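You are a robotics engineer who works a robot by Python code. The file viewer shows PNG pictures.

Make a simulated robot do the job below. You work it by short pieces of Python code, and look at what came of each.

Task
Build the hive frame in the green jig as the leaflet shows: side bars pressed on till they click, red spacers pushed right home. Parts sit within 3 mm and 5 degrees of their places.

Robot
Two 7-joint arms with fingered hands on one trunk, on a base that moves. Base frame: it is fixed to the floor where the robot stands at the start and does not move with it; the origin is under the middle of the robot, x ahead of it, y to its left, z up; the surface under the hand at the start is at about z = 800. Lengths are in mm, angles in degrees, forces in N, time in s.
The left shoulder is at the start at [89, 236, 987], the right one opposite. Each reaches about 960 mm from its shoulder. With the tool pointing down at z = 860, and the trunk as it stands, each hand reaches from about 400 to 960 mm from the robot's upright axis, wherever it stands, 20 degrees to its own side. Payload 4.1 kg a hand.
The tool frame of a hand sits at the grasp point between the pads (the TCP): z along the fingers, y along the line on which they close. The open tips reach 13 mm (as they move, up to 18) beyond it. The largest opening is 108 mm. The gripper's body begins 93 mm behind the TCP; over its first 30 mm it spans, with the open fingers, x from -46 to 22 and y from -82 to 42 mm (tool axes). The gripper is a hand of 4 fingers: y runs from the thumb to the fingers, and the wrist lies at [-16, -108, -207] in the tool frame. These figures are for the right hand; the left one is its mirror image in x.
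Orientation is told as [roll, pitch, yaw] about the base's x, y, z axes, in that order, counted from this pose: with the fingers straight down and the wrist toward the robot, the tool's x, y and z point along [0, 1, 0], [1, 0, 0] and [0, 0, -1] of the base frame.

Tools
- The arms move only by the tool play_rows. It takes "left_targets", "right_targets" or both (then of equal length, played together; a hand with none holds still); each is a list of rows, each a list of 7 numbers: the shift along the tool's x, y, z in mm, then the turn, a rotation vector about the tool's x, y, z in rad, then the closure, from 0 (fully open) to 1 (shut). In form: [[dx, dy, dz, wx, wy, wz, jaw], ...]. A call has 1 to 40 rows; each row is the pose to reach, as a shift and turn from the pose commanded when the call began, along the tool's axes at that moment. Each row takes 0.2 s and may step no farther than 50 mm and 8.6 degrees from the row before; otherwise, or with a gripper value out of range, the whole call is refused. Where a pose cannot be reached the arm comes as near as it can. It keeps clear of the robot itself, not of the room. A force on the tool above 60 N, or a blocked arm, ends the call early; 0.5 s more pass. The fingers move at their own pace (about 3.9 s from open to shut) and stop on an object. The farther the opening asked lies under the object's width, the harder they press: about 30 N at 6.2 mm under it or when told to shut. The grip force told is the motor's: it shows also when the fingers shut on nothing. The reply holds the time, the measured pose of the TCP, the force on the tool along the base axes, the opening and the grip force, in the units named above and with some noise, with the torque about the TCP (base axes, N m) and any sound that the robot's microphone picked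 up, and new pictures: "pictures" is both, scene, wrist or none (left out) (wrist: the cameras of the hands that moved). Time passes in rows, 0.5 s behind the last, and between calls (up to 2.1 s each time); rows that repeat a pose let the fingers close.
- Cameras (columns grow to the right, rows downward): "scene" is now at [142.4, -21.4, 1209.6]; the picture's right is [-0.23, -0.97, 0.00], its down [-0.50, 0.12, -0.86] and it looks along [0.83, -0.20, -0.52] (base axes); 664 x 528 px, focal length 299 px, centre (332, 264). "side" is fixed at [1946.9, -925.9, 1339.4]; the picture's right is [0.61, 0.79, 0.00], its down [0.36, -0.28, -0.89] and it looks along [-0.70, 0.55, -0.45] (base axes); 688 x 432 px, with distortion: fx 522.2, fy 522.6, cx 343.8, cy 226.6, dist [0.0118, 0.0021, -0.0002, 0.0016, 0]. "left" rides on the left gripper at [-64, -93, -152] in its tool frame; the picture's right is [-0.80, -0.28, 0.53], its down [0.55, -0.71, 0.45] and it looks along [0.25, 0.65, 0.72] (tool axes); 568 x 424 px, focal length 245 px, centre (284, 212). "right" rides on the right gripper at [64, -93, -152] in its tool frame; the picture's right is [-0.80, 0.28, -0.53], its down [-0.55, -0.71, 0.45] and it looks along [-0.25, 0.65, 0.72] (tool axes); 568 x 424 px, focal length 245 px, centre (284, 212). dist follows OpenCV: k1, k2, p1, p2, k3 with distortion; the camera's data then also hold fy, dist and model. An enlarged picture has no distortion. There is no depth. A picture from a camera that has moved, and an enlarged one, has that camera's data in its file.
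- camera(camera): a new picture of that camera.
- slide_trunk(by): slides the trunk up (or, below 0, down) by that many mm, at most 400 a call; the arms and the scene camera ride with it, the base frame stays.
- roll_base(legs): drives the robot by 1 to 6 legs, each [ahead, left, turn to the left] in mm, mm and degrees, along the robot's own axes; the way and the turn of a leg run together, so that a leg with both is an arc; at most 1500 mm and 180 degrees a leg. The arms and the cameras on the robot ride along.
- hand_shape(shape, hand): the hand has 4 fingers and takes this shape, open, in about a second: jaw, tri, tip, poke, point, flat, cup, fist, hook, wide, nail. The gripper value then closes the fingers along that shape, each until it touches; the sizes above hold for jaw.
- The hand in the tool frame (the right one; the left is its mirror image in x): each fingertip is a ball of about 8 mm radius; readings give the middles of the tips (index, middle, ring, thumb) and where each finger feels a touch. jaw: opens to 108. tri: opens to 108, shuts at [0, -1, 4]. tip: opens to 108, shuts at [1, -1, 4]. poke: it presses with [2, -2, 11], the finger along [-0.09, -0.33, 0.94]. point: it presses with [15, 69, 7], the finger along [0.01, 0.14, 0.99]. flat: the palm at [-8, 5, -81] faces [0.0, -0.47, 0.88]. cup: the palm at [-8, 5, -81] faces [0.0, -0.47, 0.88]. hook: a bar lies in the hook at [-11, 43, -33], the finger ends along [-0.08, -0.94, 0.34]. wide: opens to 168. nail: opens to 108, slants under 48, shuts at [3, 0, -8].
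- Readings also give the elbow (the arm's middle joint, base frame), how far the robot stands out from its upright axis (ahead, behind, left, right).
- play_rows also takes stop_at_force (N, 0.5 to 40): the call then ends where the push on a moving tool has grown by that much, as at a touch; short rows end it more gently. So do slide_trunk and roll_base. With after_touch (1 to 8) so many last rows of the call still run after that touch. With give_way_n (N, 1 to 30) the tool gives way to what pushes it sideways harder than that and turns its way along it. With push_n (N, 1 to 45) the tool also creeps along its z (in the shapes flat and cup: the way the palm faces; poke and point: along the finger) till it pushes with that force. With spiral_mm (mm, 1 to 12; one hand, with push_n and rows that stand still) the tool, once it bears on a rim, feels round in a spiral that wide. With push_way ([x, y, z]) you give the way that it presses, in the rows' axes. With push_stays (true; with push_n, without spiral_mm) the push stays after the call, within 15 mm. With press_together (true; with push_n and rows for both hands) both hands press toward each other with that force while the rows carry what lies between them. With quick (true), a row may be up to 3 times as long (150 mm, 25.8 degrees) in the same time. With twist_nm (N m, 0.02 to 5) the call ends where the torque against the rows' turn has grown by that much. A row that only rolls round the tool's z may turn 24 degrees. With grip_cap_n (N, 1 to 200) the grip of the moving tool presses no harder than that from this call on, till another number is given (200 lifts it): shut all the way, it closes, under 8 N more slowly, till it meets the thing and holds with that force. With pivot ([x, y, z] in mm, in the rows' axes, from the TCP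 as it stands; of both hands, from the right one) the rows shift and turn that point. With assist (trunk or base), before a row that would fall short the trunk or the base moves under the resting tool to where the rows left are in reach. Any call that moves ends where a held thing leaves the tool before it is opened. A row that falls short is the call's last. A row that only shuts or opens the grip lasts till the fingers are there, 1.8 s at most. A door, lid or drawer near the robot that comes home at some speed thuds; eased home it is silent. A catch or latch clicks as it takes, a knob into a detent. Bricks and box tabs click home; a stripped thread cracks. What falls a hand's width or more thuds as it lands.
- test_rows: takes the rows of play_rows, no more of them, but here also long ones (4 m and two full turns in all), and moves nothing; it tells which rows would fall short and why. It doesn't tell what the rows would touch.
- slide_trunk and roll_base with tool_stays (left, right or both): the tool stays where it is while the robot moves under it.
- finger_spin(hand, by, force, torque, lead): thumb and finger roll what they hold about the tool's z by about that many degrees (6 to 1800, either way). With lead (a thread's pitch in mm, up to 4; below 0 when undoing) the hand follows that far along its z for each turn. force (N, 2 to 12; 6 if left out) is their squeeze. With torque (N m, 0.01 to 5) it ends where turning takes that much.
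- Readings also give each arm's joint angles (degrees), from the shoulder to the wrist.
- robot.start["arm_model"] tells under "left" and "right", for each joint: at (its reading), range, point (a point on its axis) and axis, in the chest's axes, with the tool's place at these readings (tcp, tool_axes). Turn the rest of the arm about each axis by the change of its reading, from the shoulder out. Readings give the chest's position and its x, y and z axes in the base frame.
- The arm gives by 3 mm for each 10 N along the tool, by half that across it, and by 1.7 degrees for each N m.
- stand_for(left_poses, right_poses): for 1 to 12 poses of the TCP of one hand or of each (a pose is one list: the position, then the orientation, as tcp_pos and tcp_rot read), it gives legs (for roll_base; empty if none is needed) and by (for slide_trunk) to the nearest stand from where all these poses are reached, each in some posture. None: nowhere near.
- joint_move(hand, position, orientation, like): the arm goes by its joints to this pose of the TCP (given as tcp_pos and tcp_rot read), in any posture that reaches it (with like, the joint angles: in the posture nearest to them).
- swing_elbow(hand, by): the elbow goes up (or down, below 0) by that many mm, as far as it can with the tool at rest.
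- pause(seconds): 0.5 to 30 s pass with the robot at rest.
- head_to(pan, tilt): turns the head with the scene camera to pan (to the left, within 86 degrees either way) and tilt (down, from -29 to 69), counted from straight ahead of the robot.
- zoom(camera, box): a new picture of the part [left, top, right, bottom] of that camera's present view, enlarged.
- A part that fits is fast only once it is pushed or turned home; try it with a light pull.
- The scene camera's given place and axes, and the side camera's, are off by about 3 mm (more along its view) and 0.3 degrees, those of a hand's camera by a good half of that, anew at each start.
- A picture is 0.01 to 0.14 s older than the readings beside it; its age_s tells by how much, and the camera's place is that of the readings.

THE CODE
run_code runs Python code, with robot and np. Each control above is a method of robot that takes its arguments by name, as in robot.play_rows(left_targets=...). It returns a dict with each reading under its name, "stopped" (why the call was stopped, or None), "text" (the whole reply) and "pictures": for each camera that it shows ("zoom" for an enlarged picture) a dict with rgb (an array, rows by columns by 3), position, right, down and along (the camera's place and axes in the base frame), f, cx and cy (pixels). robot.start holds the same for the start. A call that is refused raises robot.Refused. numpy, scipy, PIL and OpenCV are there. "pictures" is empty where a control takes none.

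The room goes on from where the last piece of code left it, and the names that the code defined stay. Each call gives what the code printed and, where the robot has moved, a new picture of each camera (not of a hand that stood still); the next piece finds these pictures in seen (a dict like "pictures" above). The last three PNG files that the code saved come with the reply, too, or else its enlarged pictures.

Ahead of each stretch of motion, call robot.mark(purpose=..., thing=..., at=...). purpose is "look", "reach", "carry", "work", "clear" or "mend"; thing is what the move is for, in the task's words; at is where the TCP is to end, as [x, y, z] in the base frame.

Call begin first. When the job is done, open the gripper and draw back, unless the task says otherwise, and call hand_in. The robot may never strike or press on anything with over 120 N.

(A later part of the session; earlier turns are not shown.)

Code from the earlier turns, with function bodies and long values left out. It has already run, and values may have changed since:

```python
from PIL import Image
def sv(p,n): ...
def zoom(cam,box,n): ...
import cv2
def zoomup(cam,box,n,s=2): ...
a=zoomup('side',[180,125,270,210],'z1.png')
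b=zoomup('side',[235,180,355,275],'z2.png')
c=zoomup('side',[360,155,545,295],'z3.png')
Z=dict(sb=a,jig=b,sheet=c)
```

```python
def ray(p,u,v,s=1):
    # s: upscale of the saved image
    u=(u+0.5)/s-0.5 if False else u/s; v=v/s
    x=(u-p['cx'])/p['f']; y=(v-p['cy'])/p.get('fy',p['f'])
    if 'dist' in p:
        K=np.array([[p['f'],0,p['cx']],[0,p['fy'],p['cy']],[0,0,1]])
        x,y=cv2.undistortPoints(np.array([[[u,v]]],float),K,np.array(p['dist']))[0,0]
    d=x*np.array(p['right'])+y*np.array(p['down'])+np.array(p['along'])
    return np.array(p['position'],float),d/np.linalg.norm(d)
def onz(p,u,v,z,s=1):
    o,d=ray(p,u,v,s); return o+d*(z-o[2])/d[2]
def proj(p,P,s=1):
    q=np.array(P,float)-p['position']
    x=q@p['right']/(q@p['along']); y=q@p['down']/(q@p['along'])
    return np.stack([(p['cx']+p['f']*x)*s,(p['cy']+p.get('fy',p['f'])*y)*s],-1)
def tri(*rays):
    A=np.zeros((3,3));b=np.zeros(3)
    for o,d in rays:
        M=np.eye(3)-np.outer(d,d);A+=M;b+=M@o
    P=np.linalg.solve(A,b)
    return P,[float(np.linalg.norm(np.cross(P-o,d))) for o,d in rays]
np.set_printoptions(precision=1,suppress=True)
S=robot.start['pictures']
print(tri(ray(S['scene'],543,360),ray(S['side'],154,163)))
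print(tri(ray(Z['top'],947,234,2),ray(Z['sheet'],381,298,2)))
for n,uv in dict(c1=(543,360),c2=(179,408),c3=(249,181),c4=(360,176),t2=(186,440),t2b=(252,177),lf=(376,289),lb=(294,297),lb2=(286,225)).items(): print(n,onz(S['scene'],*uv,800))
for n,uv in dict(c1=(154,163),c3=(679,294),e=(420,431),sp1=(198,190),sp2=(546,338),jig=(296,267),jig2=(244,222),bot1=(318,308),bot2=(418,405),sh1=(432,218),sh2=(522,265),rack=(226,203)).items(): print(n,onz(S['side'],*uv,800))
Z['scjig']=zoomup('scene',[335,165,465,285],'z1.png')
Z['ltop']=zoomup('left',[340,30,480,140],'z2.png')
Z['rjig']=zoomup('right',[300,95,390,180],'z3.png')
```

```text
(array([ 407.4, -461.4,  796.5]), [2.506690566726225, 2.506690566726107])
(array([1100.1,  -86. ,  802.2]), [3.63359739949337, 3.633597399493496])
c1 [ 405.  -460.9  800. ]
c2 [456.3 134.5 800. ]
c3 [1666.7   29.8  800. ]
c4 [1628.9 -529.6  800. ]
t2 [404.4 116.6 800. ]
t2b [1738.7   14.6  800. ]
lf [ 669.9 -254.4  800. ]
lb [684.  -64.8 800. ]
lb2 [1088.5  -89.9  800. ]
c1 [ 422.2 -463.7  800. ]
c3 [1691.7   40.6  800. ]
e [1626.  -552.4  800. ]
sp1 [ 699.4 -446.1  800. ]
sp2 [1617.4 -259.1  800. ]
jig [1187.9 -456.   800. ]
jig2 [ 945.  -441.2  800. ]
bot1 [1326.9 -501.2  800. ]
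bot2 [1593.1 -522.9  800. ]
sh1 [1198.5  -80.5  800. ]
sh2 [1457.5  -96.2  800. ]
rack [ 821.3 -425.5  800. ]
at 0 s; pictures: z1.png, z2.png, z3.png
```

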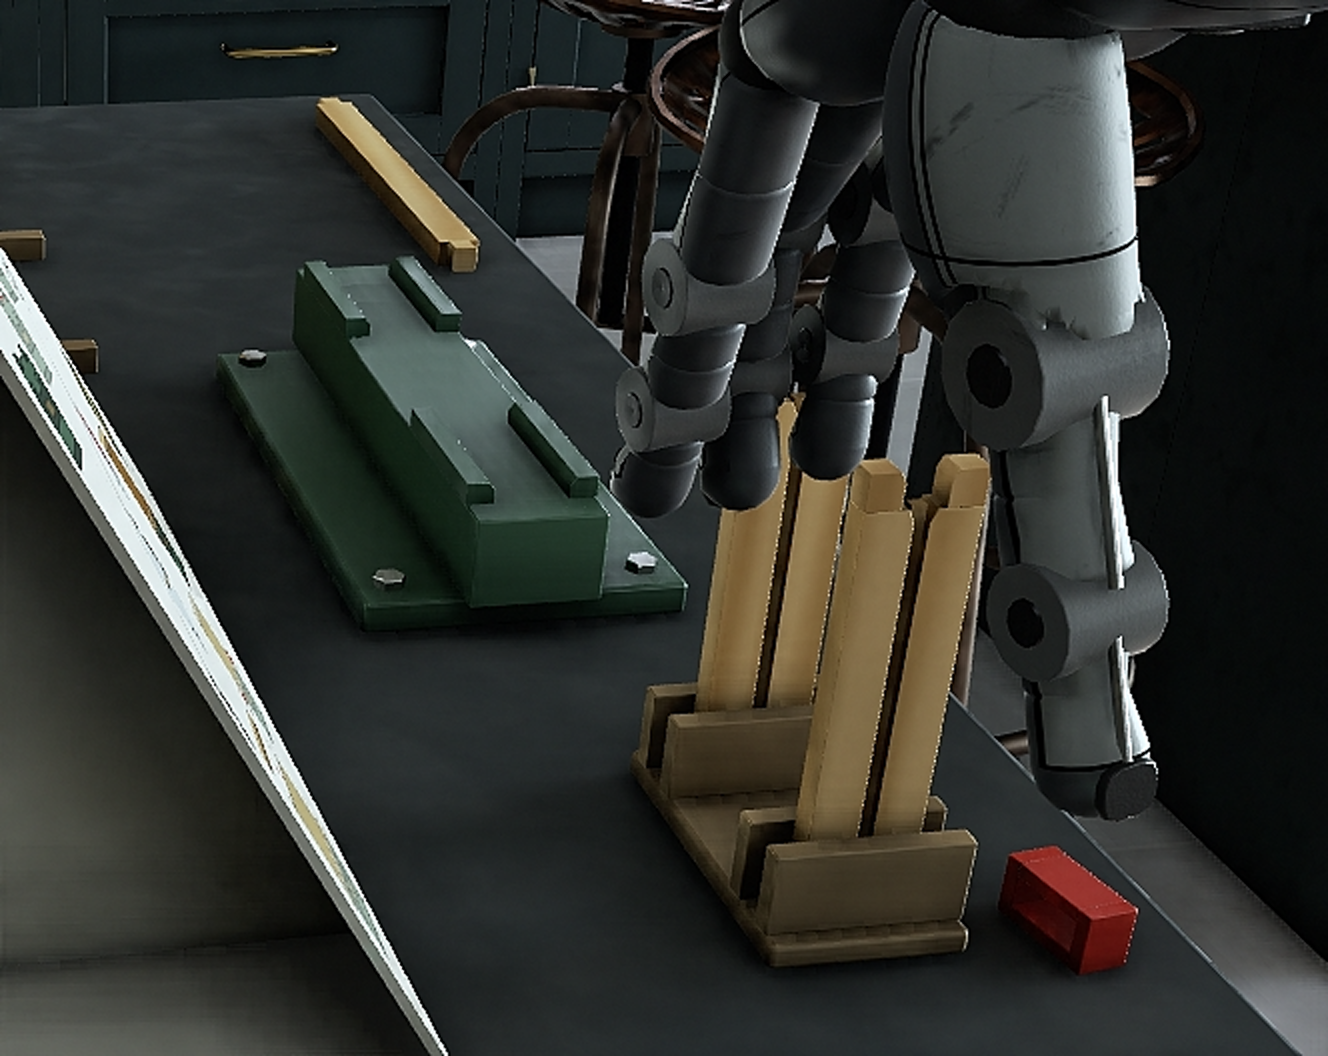

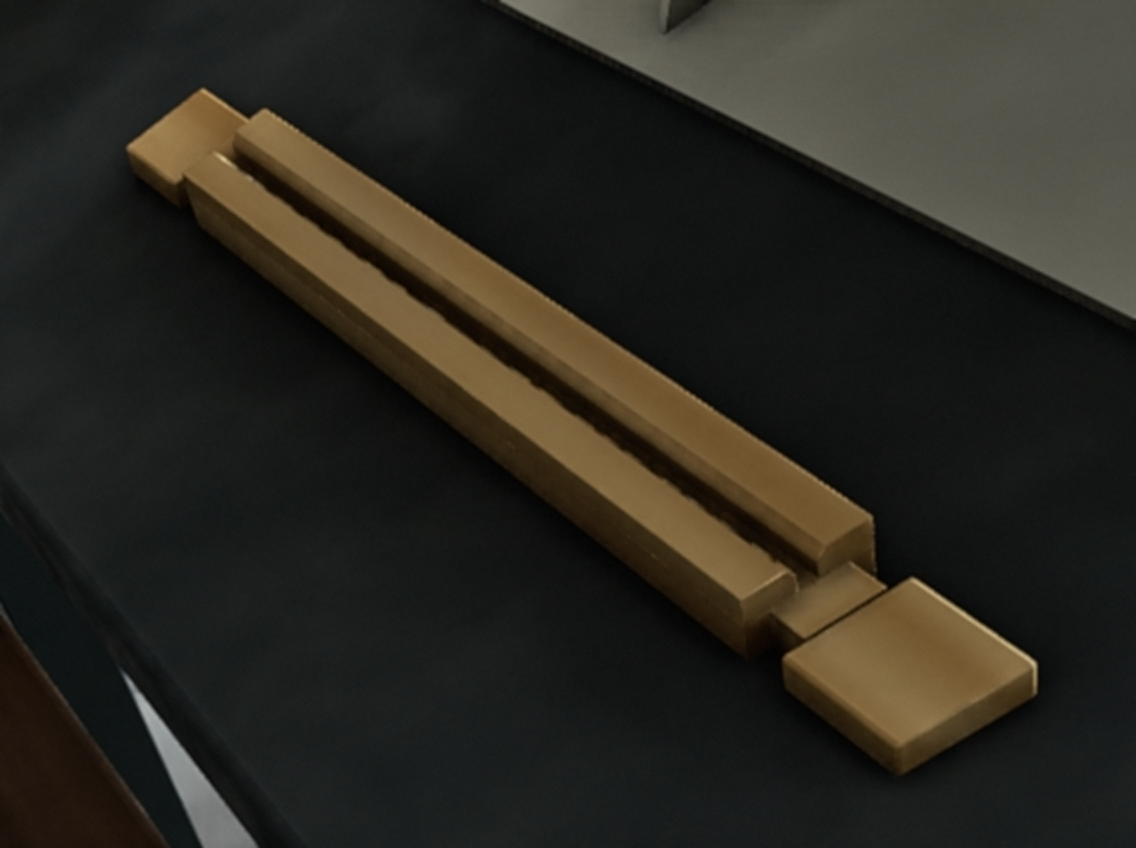

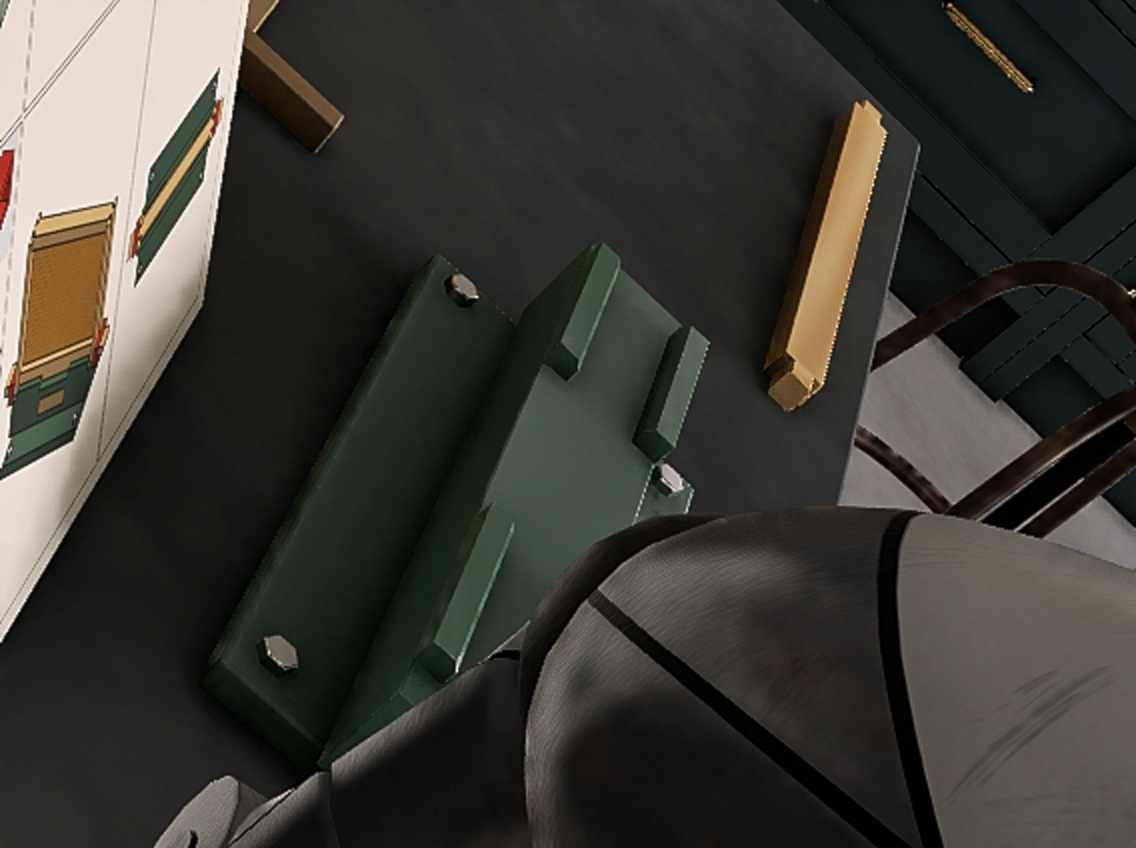

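```python
for n,uv in dict(isl=(481,275),isl2=(664,260)).items(): print(n,onz(S['scene'],*uv,0))
print('stool seat', [onz(S['scene'],395,160,z) for z in (650,750)])
for n,uv in dict(chair=(48,373),tleg=(80,303),pil=(130,222),pil2=(165,217),dleg=(210,372)).items(): print(n,onz(S['side'],*uv,0))
print('table2 corner',onz(S['side'],73,133,760),onz(S['side'],43,93,760))
# jig points
J={'blk_near_f':(( 'jig',324,158),('scjig',608,512)),
 'rail_near_f_out':(('jig',345,147),('scjig',597,478)),
 'rail_near_b_out':(('jig',513,108),('scjig',467,487),('rjig',420,649)),
 'rail_far_b_out':(('jig',1015,475),('scjig',304,262),('rjig',602,241)),
 'rail_far_f_out':(('jig',829,531),('scjig',414,256),('rjig',710,343)),
 'bolt_fb':(('jig',1082,578),('scjig',252,355),('rjig',464,287)),
 'bolt_nf':(('jig',287,314),('scjig',641,559)),
 'sb_a':(('sb',533,114),('scjig',989,457)),
 'sp':(('sb',349,592),('scjig',1138,907)),
 'spb':(('sb',483,683),('scjig',999,903)),
 'bot':(('bot',346,83),('scjig',453,246),('rjig',790,370)),
 'botf':(('bot',1025,698),('scjig',317,101),('rjig',850,109)),
}
for k,v in J.items(): print(k,tri(*[ray(Z[a],u,w,2) for a,u,w in v]))
T={'nl':(('top',557,889),('ltop',897,746)),'nr':(('top',692,879),('ltop',1036,661)),'bl':(('top',560,735),('ltop',741,600)),'br':(('top',690,725),('ltop',873,514)),
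'fl':(('top',604,237),('ltop',186,177),('sheet',514,202)),'fr':(('top',704,231),('ltop',266,109),('sheet',471,215)),'el':(('top',614,199),('ltop',127,149)),'er':(('top',710,194),('ltop',203,89),('sheet',541,268))}
for k,v in T.items(): print(k,tri(*[ray(Z[a],u,w,2) for a,u,w in v]))
```

```text
isl [ 1684.8 -1526.5     0. ]
isl2 [ 1533.5 -3097.4     0. ]
stool seat [array([ 2598.6, -1169.7,   650. ]), array([2159.7, -964.5,  750. ])]
chair [ 128.9 -880.7    0. ]
tleg [-266.5 -676.2    0. ]
pil [-944.7 -242.1    0. ]
pil2 [-885.6  -58.     0. ]
dleg [ 488.  -412.9    0. ]
table2 corner [-204.1 -553.2  760. ] [-1013.9  -502.    760. ]
blk_near_f (array([ 925. , -400.9,  844.3]), [3.5578132619131715, 3.557813261913022])
rail_near_f_out (array([ 937.8, -401.4,  851.8]), [3.6378777734126633, 3.6378777734127747])
rail_near_b_out (array([ 940.8, -354.7,  850.9]), [4.81713692209161, 3.241058656771846, 2.0197086027634743])
rail_far_b_out (array([1191.4, -376.8,  852. ]), [4.363086652090348, 3.4015211620382373, 0.9874208841535671])
rail_far_f_out (array([1187.4, -424.8,  852.2]), [5.081670155215234, 3.6281763003346055, 1.4843524045810375])
bolt_fb (array([1184.1, -352.9,  814.8]), [4.449793345901315, 3.1604703761223942, 1.2924158756969664])
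bolt_nf (array([ 945.5, -425.9,  814.8]), [3.7296117649054357, 3.7296117649054814])
sb_a (array([ 718.1, -406.8,  944.9]), [3.4533997958037386, 3.4533997958037377])
sp (array([ 683.8, -458.2,  818.7]), [3.7707315890353583, 3.770731589035449])
spb (array([ 720.9, -440.3,  800.6]), [3.7848374747948816, 3.784837474794678])
bot (array([1314.5, -494.9,  811.4]), [3.795134861085225, 2.7809620483171678, 1.027251623432355])
botf (array([1581.7, -513.2,  810.1]), [4.765057715967828, 3.2895655674411644, 2.748468161473255])
nl (array([776.7,  20.5, 808.1]), [0.37446107833269443, 0.3744610783327981])
nr (array([776.2,  -5.3, 807. ]), [0.20877287247483783, 0.2087728724747535])
bl (array([822. ,  18.1, 816.3]), [0.3590527486464476, 0.3590527486465503])
br (array([820.8,  -8.1, 816.1]), [0.06388730475499572, 0.0638873047550063])
fl (array([1083.8,    3.2,  815.5]), [1.3157358874220009, 3.551560161424248, 4.81269303411216])
fr (array([1083.4,  -22.5,  815.8]), [2.141802273633919, 3.5008238432871277, 5.474495777028897])
el (array([1125.2,   -0.9,  808.2]), [0.0649553269278559, 0.0649553269282924])
er (array([1127.6,  -25.3,  808.1]), [2.294773509335907, 2.68546896597007, 4.867325716264283])
at 0 s; pictures: none, as the robot has not moved
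```

```python
from scipy.spatial.transform import Rotation as Rot, Slerp
from scipy.optimize import least_squares
R0=np.array([[0,1,0],[1,0,0],[0,0,-1.]]).T
def Rof(rpy): return Rot.from_euler('xyz',rpy,degrees=True).as_matrix()@R0
def rpy(R): return Rot.from_matrix(R@R0.T).as_euler('xyz',degrees=True)
def Rax(ax,deg): 
    ax=np.array(ax,float); return Rot.from_rotvec(ax/np.linalg.norm(ax)*np.radians(deg)).as_matrix()
def Rz(d): return Rax([0,0,1],d)
ST=dict(robot.start)
LOG=[]
def upd(r):
    for k,v in r.items():
        if k not in('pictures',): ST[k]=v
    LOG.append({k:v for k,v in r.items() if k!='pictures'})
    return r
def pose(h): return np.array(ST[h+'_tcp_pos'],float),Rof(ST[h+'_tcp_rot'])
AM=robot.start['arm_model']
def fk(h,q,full=False):
    m=AM[h];R=np.eye(3);t=np.zeros(3);pts=[]
    for i in range(7):
        p=np.array(m['point'][i]);pts.append(R@p+t)
        Ri=Rax(m['axis'][i],q[i]-m['at'][i])
        t=t+R@(p-Ri@p);R=R@Ri
    P=R@np.array(m['tcp'])+t;RR=R@np.array(m['tool_axes']).T
    return (P,RR,np.array(pts)) if full else (P,RR)
def ik(h,P,R,chest,q0,wm=0.02):
    cp,cR=chest
    Pl=cR.T@(np.array(P)-cp);Rl=cR.T@R
    rg=np.array(AM[h]['range']);mid=rg.mean(1);hw=(rg[:,1]-rg[:,0])/2
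    def f(q):
        p,r=fk(h,q)
        return np.r_[p-Pl,Rot.from_matrix(r@Rl.T).as_rotvec()*300,wm*50*((q-mid)/hw)**4,0.002*(q-np.array(q0))]
    s=least_squares(f,np.clip(q0,rg[:,0]+1,rg[:,1]-1),bounds=(rg[:,0],rg[:,1]),max_nfev=60)
    return s.x,np.linalg.norm(s.fun[:6]),(cR@fk(h,s.x,True)[2].T).T+cp
def chest(): return np.array(ST['chest position']),np.array(ST['chest axes']).T
JAW={'left':0.,'right':0.}
def row(h,P,R,j,base=None):
    p0,r0=base or pose(h)
    return [*(r0.T@(np.array(P)-p0)),*Rot.from_matrix(r0.T@R).as_rotvec(),float(j)]
Rg=Rof([0,0,-93.3])
print(robot.stand_for(left_poses=[[951,-3,815,0,0,-93.3],[951,20,950,0,0,-93.3]])['text'])
print(robot.test_rows(left_targets=[row('left',[900,60,950],Rg,.5),row('left',[951,-3,815],Rg,.5)])['text'])
for dx in (0,60,100,140):
    for dz in (0,80):
        cp,cR=chest()
        q,e,pts=ik('left',[951,-3,815],Rg,(cp+[dx,0,dz],cR),ST['left_joint angles'])
        print(dx,dz,q,round(e,1),pts[3],pts[5])
Z['rob']=zoomup('side',[60,0,420,330],'z1.png')
```

```text
legs: [[225.0, -150.0, 0.0], [0.0, 0.0, -30.0]]
by: 100.0
left hand would fall short: row 1, 2 (row 1: the arm is stretched; short by 91.0 mm and 25.0 degrees; no clear posture reaches the last pose from here; it does with the base 300.0 mm ahead and 0.0 to the left; with assist the robot looks for a place from which the rows are in reach)
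left fingertips at the last pose, as now bent (base frame): [[937.0, -63.0, 812.0], [956.0, -65.0, 812.0], [974.0, -66.0, 816.0], [960.0, 58.0, 814.0]]
0 0 [ 90.3  12.6 -41.3  20.9  90.6 -72.3 -70.5] 129.4 [ 471.1  176.4 1006.6] [ 811.3  125.7 1013.9]
0 80 [ 85.3  10.9 -43.1  20.9  90.6 -67.8 -73.2] 131.0 [ 470.1  175.8 1049.2] [ 809.3  124.2 1024.7]
60 0 [ 90.7  12.1 -39.9  20.9  90.6 -77.8 -69.4] 82.4 [ 530.6  173.1 1008.8] [ 870.2  119.6 1017.9]
60 80 [ 85.4  10.4 -41.9  20.9  90.6 -72.9 -72.4] 83.8 [ 529.6  172.8 1049.4] [ 868.4  118.5 1025.1]
100 0 [ 90.9  11.7 -38.9  20.9  90.6 -81.4 -68.6] 51.2 [ 570.1  170.4 1009.9] [ 909.4  114.5 1019.9]
100 80 [ 85.4  10.  -41.   20.9  90.6 -76.3 -71.8] 52.6 [ 569.2  170.4 1049.2] [ 907.6  113.9 1024.6]
140 0 [ 91.1  11.2 -38.   20.9  90.6 -84.9 -67.7] 20.2 [ 609.5  167.2 1010.7] [ 948.3  108.5 1021.3]
140 80 [ 85.4   9.5 -40.2  20.9  90.6 -79.7 -71.1] 21.5 [ 608.7  167.5 1048.5] [ 946.6  108.4 1023.3]
at 0 s; pictures: scene, side, z1.png
```

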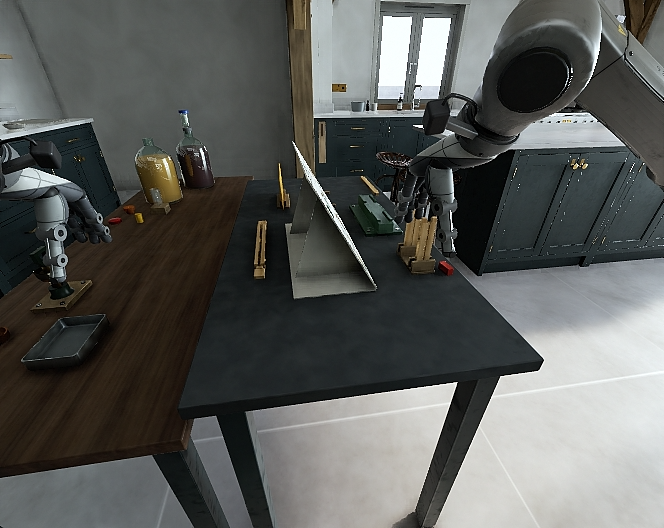

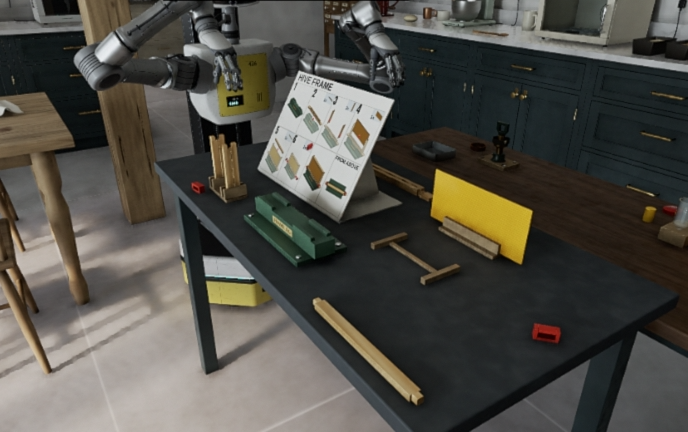

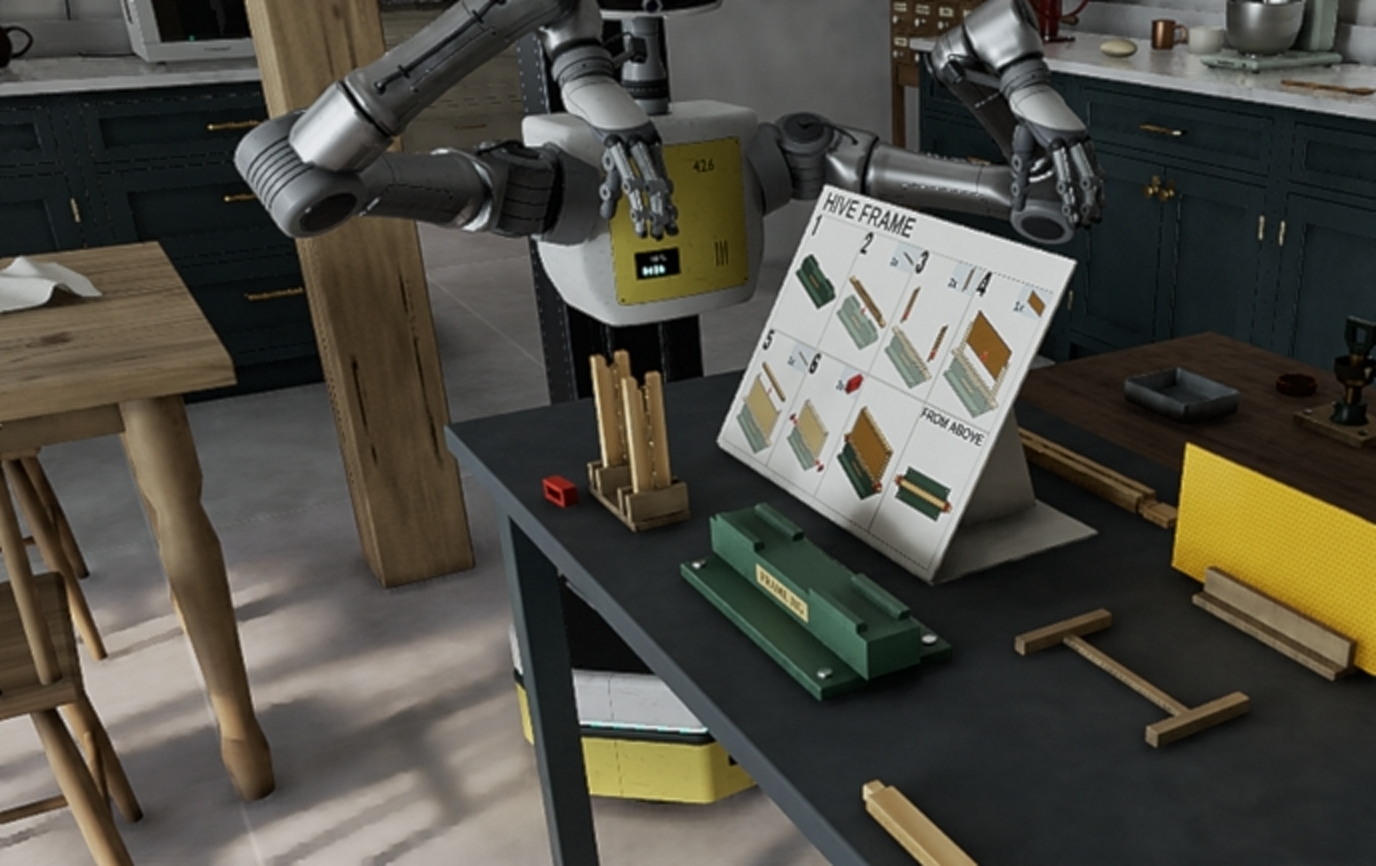

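```python
Z['gap']=zoomup('side',[0,150,330,400],'z1.png')
Z['rfloor']=zoomup('right',[0,200,568,424],'z2.png')
for z in (0,30,60): print(z,[onz(Z['rob'],*uv,z,2) for uv in [(711,803),(585,795),(527,742),(757,785)]])
print(tri(ray(Z['rob'],826,186,2),ray(S['scene'],298,160)),tri(ray(Z['rob'],1075,260,2),ray(S['scene'],293,141)))
```

```text
0 [array([227.5, -78.4,   0. ]), array([  77.9, -233.6,    0. ]), array([-136.3, -245.4,    0. ]), array([229.5,   8.7,   0. ])]
30 [array([266. , -97.4,  30. ]), array([ 119.8, -249.1,   30. ]), array([ -89.7, -260.6,   30. ]), array([268. , -12.2,  30. ])]
60 [array([ 304.5, -116.3,   60. ]), array([ 161.7, -264.6,   60. ]), array([ -43. , -275.9,   60. ]), array([306.4, -33.1,  60. ])]
(array([ 701. , -102.7, 1079.7]), [14.793470348465672, 14.7934703484654]) (array([1101.1, -131. , 1065.4]), [3.275500287820794, 3.2755002878208637])
at 0 s; pictures: z1.png, z2.png
```

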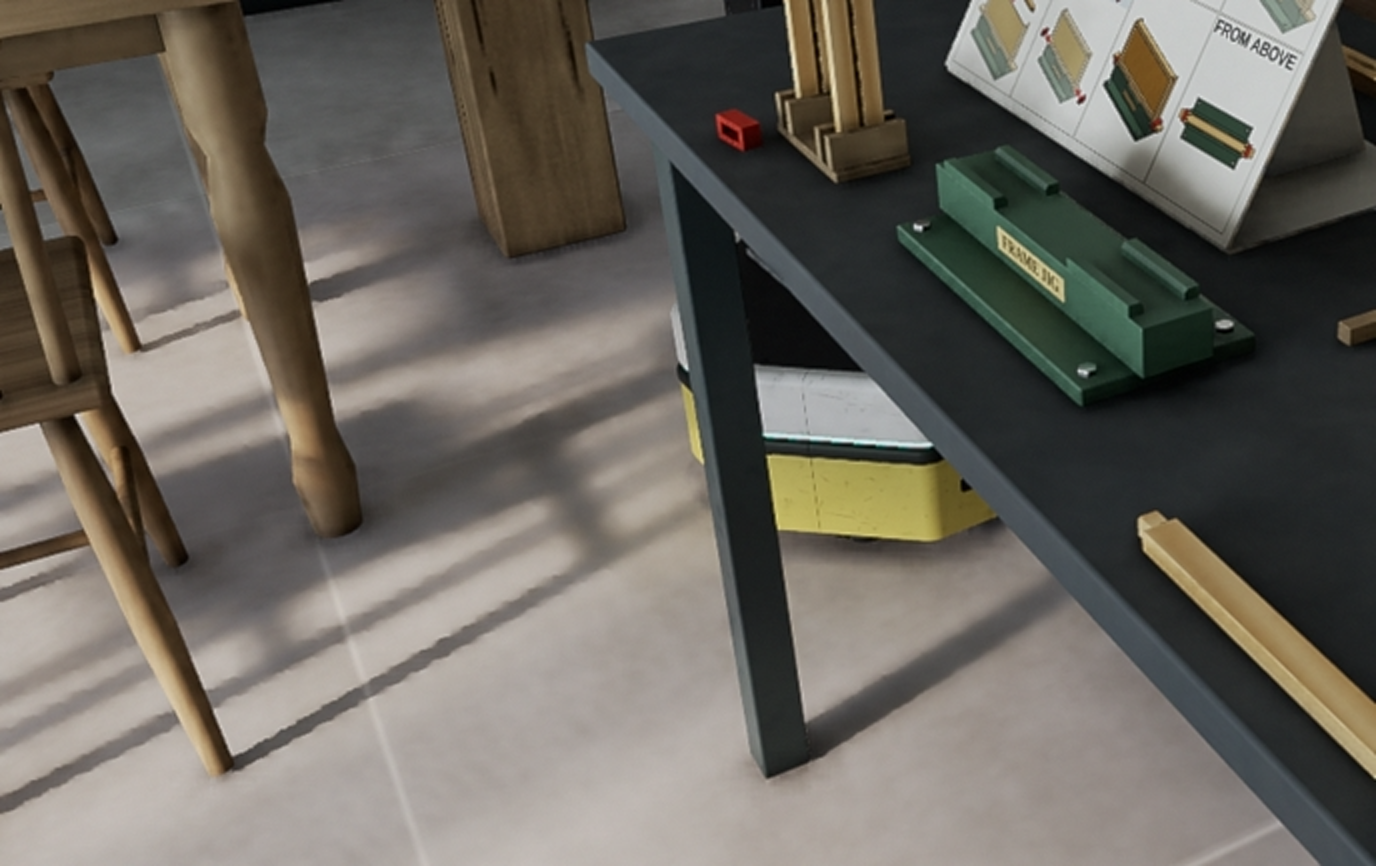

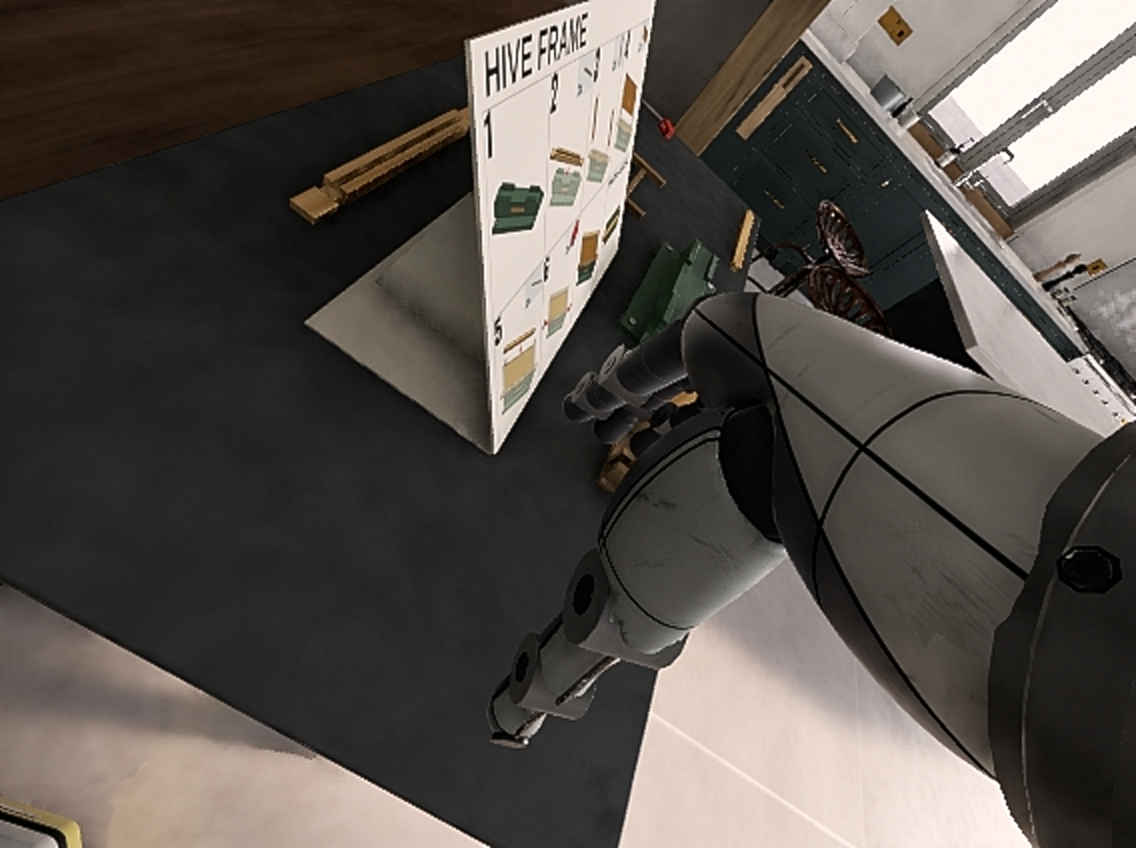

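```python
robot.mark(purpose='look',thing='the way round the table',at=list(pose('left')[0]))
r=upd(robot.head_to(pan=-86,tilt=30)); Z['hr']=r['pictures']['scene']
def svup(p,n,s=2): Image.fromarray(cv2.resize(p['rgb'],None,fx=s,fy=s,interpolation=cv2.INTER_CUBIC)).save(n)
svup(Z['hr'],'z1.png')
print(r['text'])
```

```text
t: 1.8
left_tcp_pos: [623.3, 258.3, 985.0]
left_tcp_rot: [0.1, 0.1, 0.0]
left_force: [-0.6, -0.1, 0.4]
left_moment: [-0.01, 0.02, 0.0]
left_grip_width: 107.5
left_grip_force: 0.0
left_shape: jaw
left_fingertips: [[-8.4, 61.5, 3.8], [10.1, 62.0, 3.9], [28.0, 61.3, -0.2], [7.0, -61.9, 2.3]]
left_joint angles: [63.7, 52.4, -19.1, 119.5, 61.9, -115.4, 55.3]
left_elbow: [386.7, 474.2, 943.5]
right_tcp_pos: [505.8, -244.7, 1021.2]
right_tcp_rot: [0.0, 0.1, 0.0]
right_force: [0.9, 0.5, -0.3]
right_moment: [0.0, -0.03, -0.04]
right_grip_width: 107.6
right_grip_force: 0.0
right_shape: jaw
right_fingertips: [[8.3, 61.7, 3.9], [-9.9, 62.2, 4.5], [-28.3, 61.5, -0.3], [-7.2, -61.6, 2.2]]
right_joint angles: [79.3, 75.3, -30.3, 114.3, -95.9, 103.5, -126.2]
right_elbow: [308.4, -543.2, 1074.5]
trunk travel left (down, up): [-482.0, 458.0]
robot x, y, heading: [0.4, 1.1, 0.0]
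stands out: [705.0, 289.0, 554.0, 621.0]
chest position: [3.3, 0.1, 976.0]
chest axes: [[1.0, 0.0, -0.0039], [0.0, 1.0, 0.0003], [0.0039, -0.0003, 1.0]]
head pan, tilt: [-86.0, 29.9]
at 2 s; pictures: scene, side, z1.png
```

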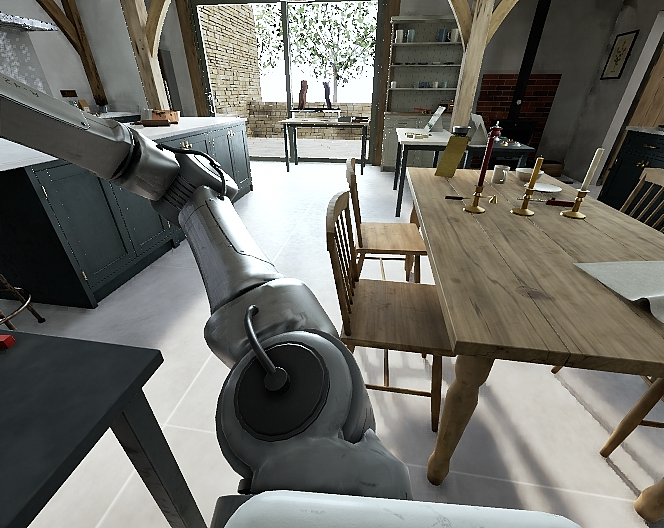

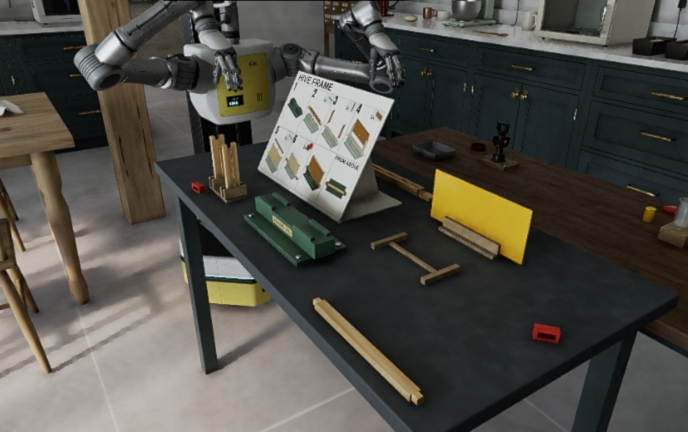

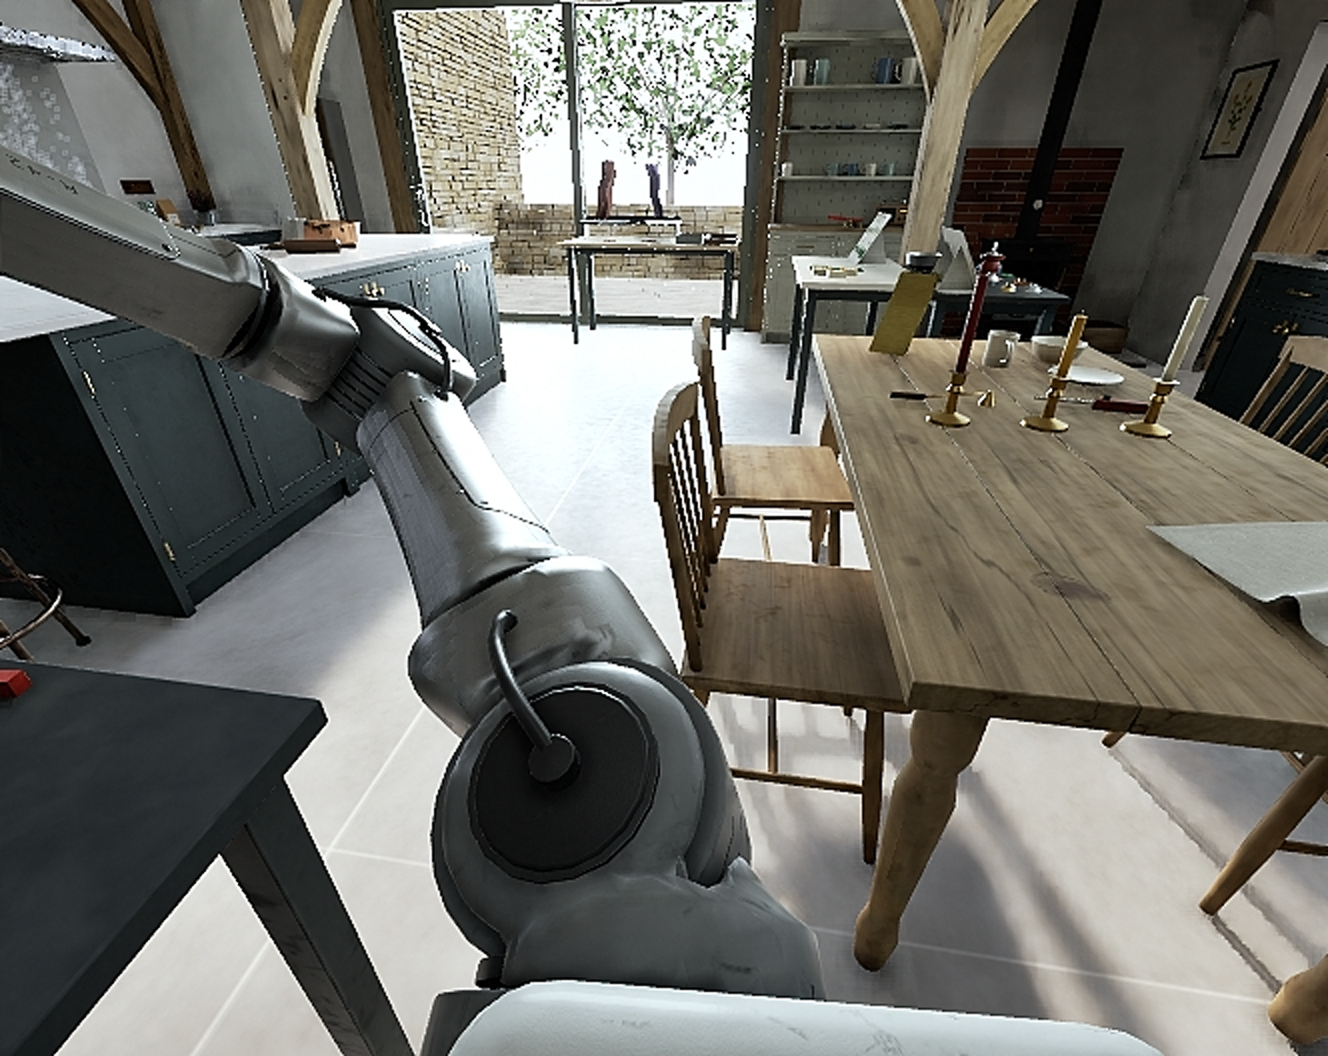

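```python
print({k:v for k,v in Z['hr'].items() if k!='rgb'})
print('corner',tri(ray(Z['hr'],320,701,2),ray(Z['gap'],587,43,2),ray(S['scene'],543,360)))
print('dining corner',tri(ray(Z['hr'],912,684,2),ray(Z['rob'],232,358,2)))
print('dining foot',onz(Z['hr'],872,968,0,2),onz(Z['gap'],335,536,0,2),onz(Z['gap'],362,520,0,2))
print('chair foot',onz(Z['gap'],220,775,0,2),onz(Z['gap'],233,767,0,2),onz(Z['gap'],208,771,0,2),'front',onz(Z['gap'],178,567,0,2),onz(Z['hr'],869,862,0,2))
print('seat',tri(ray(Z['hr'],682,680,2),ray(Z['gap'],105,385,2)))
print('post',tri(ray(Z['hr'],695,668,2),ray(Z['gap'],66,378,2)))
print('leg',[onz(Z['gap'],*uv,0,2) for uv in [(767,778),(808,761),(751,750)]])
o,d=ray(Z['hr'],653,425,2); print('back top',o+d*(-880-o[1])/d[1])
print('island',onz(Z['hr'],190,615,0,2),'stool foot',onz(Z['hr'],83,643,0,2))
print('dining far',onz(Z['hr'],813,335,760,2),onz(Z['hr'],1090,340,760,2),'white table',onz(Z['hr'],795,432,0,2))
Z['hrz']=zoomup('scene',[60,300,300,528],'z2.png')
r=upd(robot.head_to(pan=75,tilt=25)); Z['hl']=r['pictures']['scene']
svup(Z['hl'],'z1.png')
```

```text
{'position': array([  61. ,  -90.6, 1211.3]), 'right': array([-1. , -0.1,  0. ]), 'down': array([-0. ,  0.5, -0.9]), 'along': array([ 0.1, -0.9, -0.5]), 'f': 299.4, 'cx': 332.0, 'cy': 264.0, 'age_s': 0.043}
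corner (array([ 404.6, -461.1,  797.7]), [4.323972996466769, 4.738417184427926, 1.8837098207895009])
dining corner (array([-165.2, -564. ,  759.2]), [2.4123767950747186, 2.4123767950745894])
dining foot [-276.6 -648.1    0. ] [-247.7 -674.1    0. ] [-263.7 -637.7    0. ]
chair foot [ 135.1 -881.4    0. ] [ 130.3 -868.     0. ] [ 120.7 -890.1    0. ] front [-296.9 -843.6    0. ] [-314.8 -843.6    0. ]
seat (array([  81.7, -870.5,  448.7]), [3.282064048210304, 3.282064048210422])
post (array([  59.1, -897.4,  455. ]), [1.9497491551099089, 1.949749155109971])
leg [array([ 492.3, -429.2,    0. ]), array([ 495.1, -383.8,    0. ]), array([ 442.1, -424.5,    0. ])]
back top [ 130.1 -880.   919.4]
island [ 1684.1 -1510.7     0. ] stool foot [ 1903.4 -1358.8     0. ]
dining far [ -304.5 -2232.9   760. ] [-1222.  -2237.2   760. ] white table [ -457.  -3318.8     0. ]
at 5 s; pictures: scene, side, z2.png, z1.png
```

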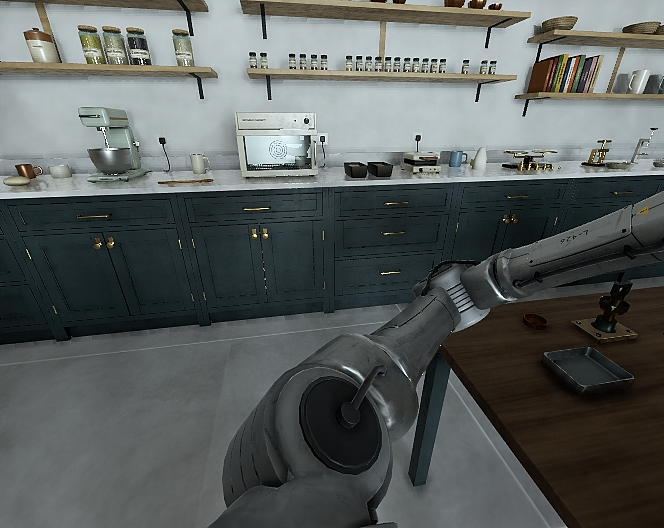

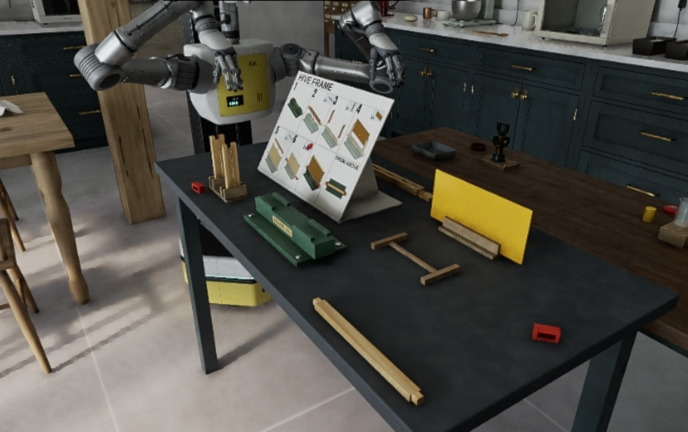

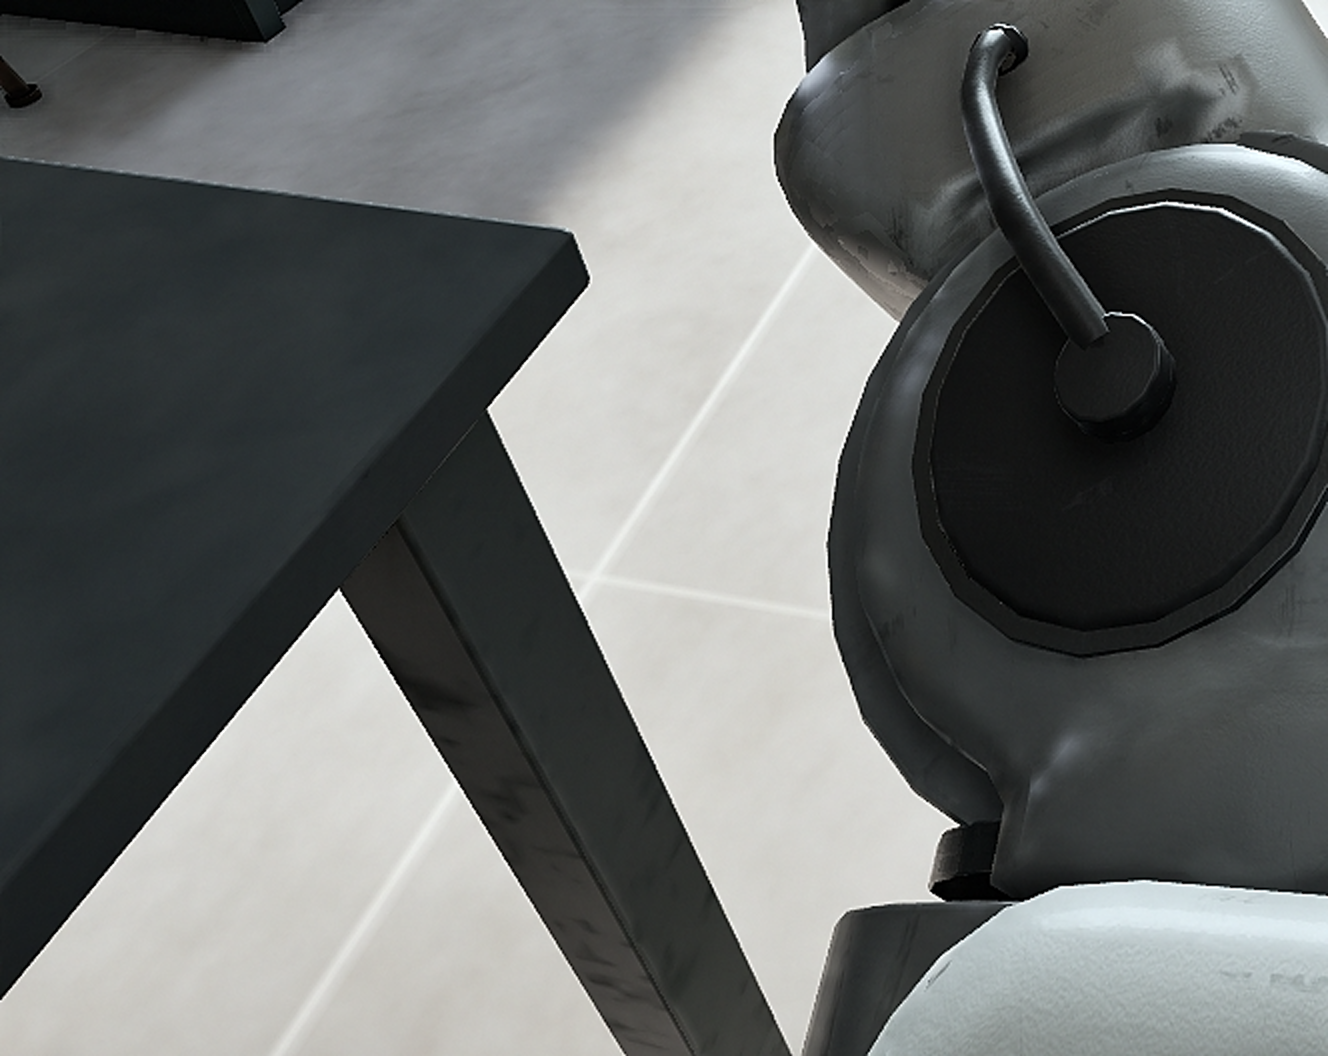

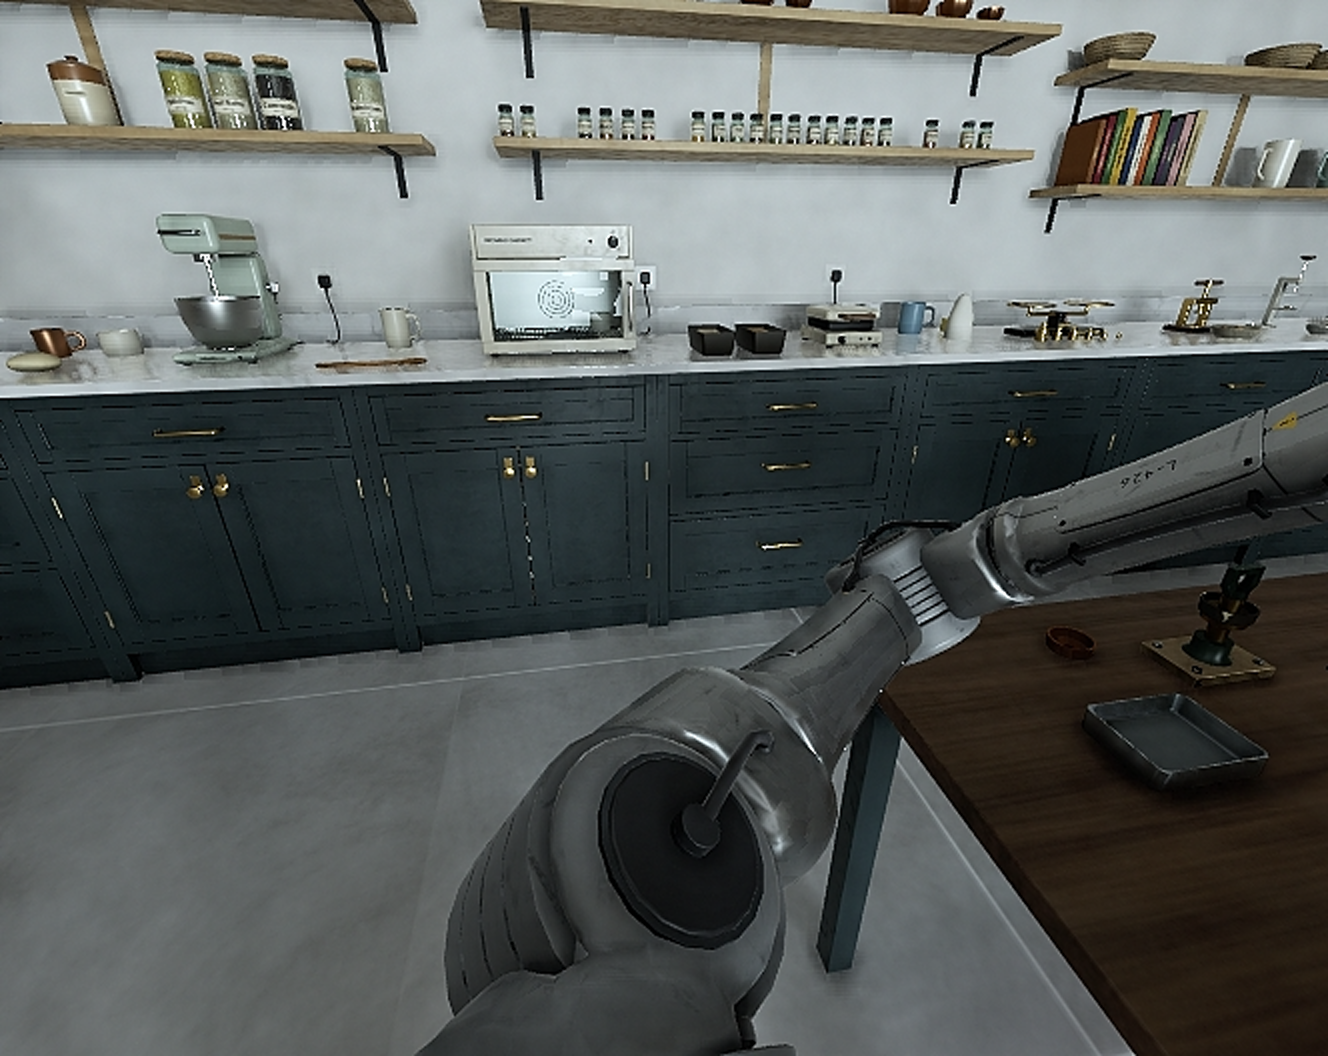

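```python
print('counter',[onz(Z['hl'],*uv,0,2) for uv in [(125,680),(408,650),(658,625),(1300,552)]])
print('brown leg',onz(Z['hl'],828,972,0,2),onz(Z['hl'],818,948,0,2))
for z in (750,775,800): print('brown corner',z,onz(Z['hl'],850,635,z,2),onz(Z['hl'],1320,574,z,2),onz(S['scene'],252,177,z),onz(S['scene'],186,440,z))
print('counter end',[onz(S['scene'],93,119,z) for z in (900,920)])
print('wall floor', onz(S['scene'],130,190,0), onz(S['scene'],118,192,0))
print('far cab', onz(S['scene'],382,193,0))
print('stool', tri(ray(S['scene'],393,158),ray(Z['rfloor'],842,238,2)), tri(ray(Z['scjig'],650,90,2),ray(Z['rfloor'],815,270,2)))
for n in ('scene','left'): svup(S[n],n+'.png')
# floor map
def floormap(ps,z=0,xr=(-1500,4500),yr=(-3000,2500),res=5):
    xs=np.arange(*xr,res);ys=np.arange(yr[1],yr[0],-res);X,Y=np.meshgrid(xs,ys)
    P=np.stack([X,Y,np.full(X.shape,z)],-1).astype(float);out=np.zeros(X.shape+(3,),np.uint8)
    for p in ps:
        uv=proj(p,P)-0.5;ok=((P-p['position'])@p['along']>0)&(uv[...,0]>0)&(uv[...,1]>0)&(uv[...,0]<p['rgb'].shape[1]-1)&(uv[...,1]<p['rgb'].shape[0]-1)
        im=cv2.remap(p['rgb'],uv[...,0].astype('f'),uv[...,1].astype('f'),cv2.INTER_LINEAR);out[ok]=im[ok]
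    return out
m=floormap([Z['hl'],Z['hr'],S['scene']]);Image.fromarray(m).save('map.png')
```

```text
counter [array([-1169.7,  1967.6,     0. ]), array([-331.4, 1899. ,    0. ]), array([ 513.5, 1820.5,    0. ]), array([3365.4, 1622.6,    0. ])]
brown leg [537.2 645.6   0. ] [539.6 688.5   0. ]
brown corner 750 [487.1 665.1 750. ] [1285.   617.1  750. ] [1933.6   19.   750. ] [436.3 133.4 750. ]
brown corner 775 [465.3 634.4 775. ] [1220.7  589.   775. ] [1836.2   16.8  775. ] [420.3 125.  775. ]
brown corner 800 [443.5 603.7 800. ] [1156.4  560.8  800. ] [1738.7   14.6  800. ] [404.4 116.6 800. ]
counter end [array([3992.4, 1552.8,  900. ]), array([3743.7, 1451.1,  920. ])]
wall floor [4569.6 1665.4    0. ] [4511.1 1789.1    0. ]
far cab [ 3672.9 -1538.9     0. ]
stool (array([ 2980.3, -1333.3,   578.6]), [8.794229998560109, 8.794229998560278]) (array([2136.9, -993.6,  647.4]), [0.8765417514563969, 0.8765417514564516])
at 5 s; pictures: scene.png, left.png, map.png
```

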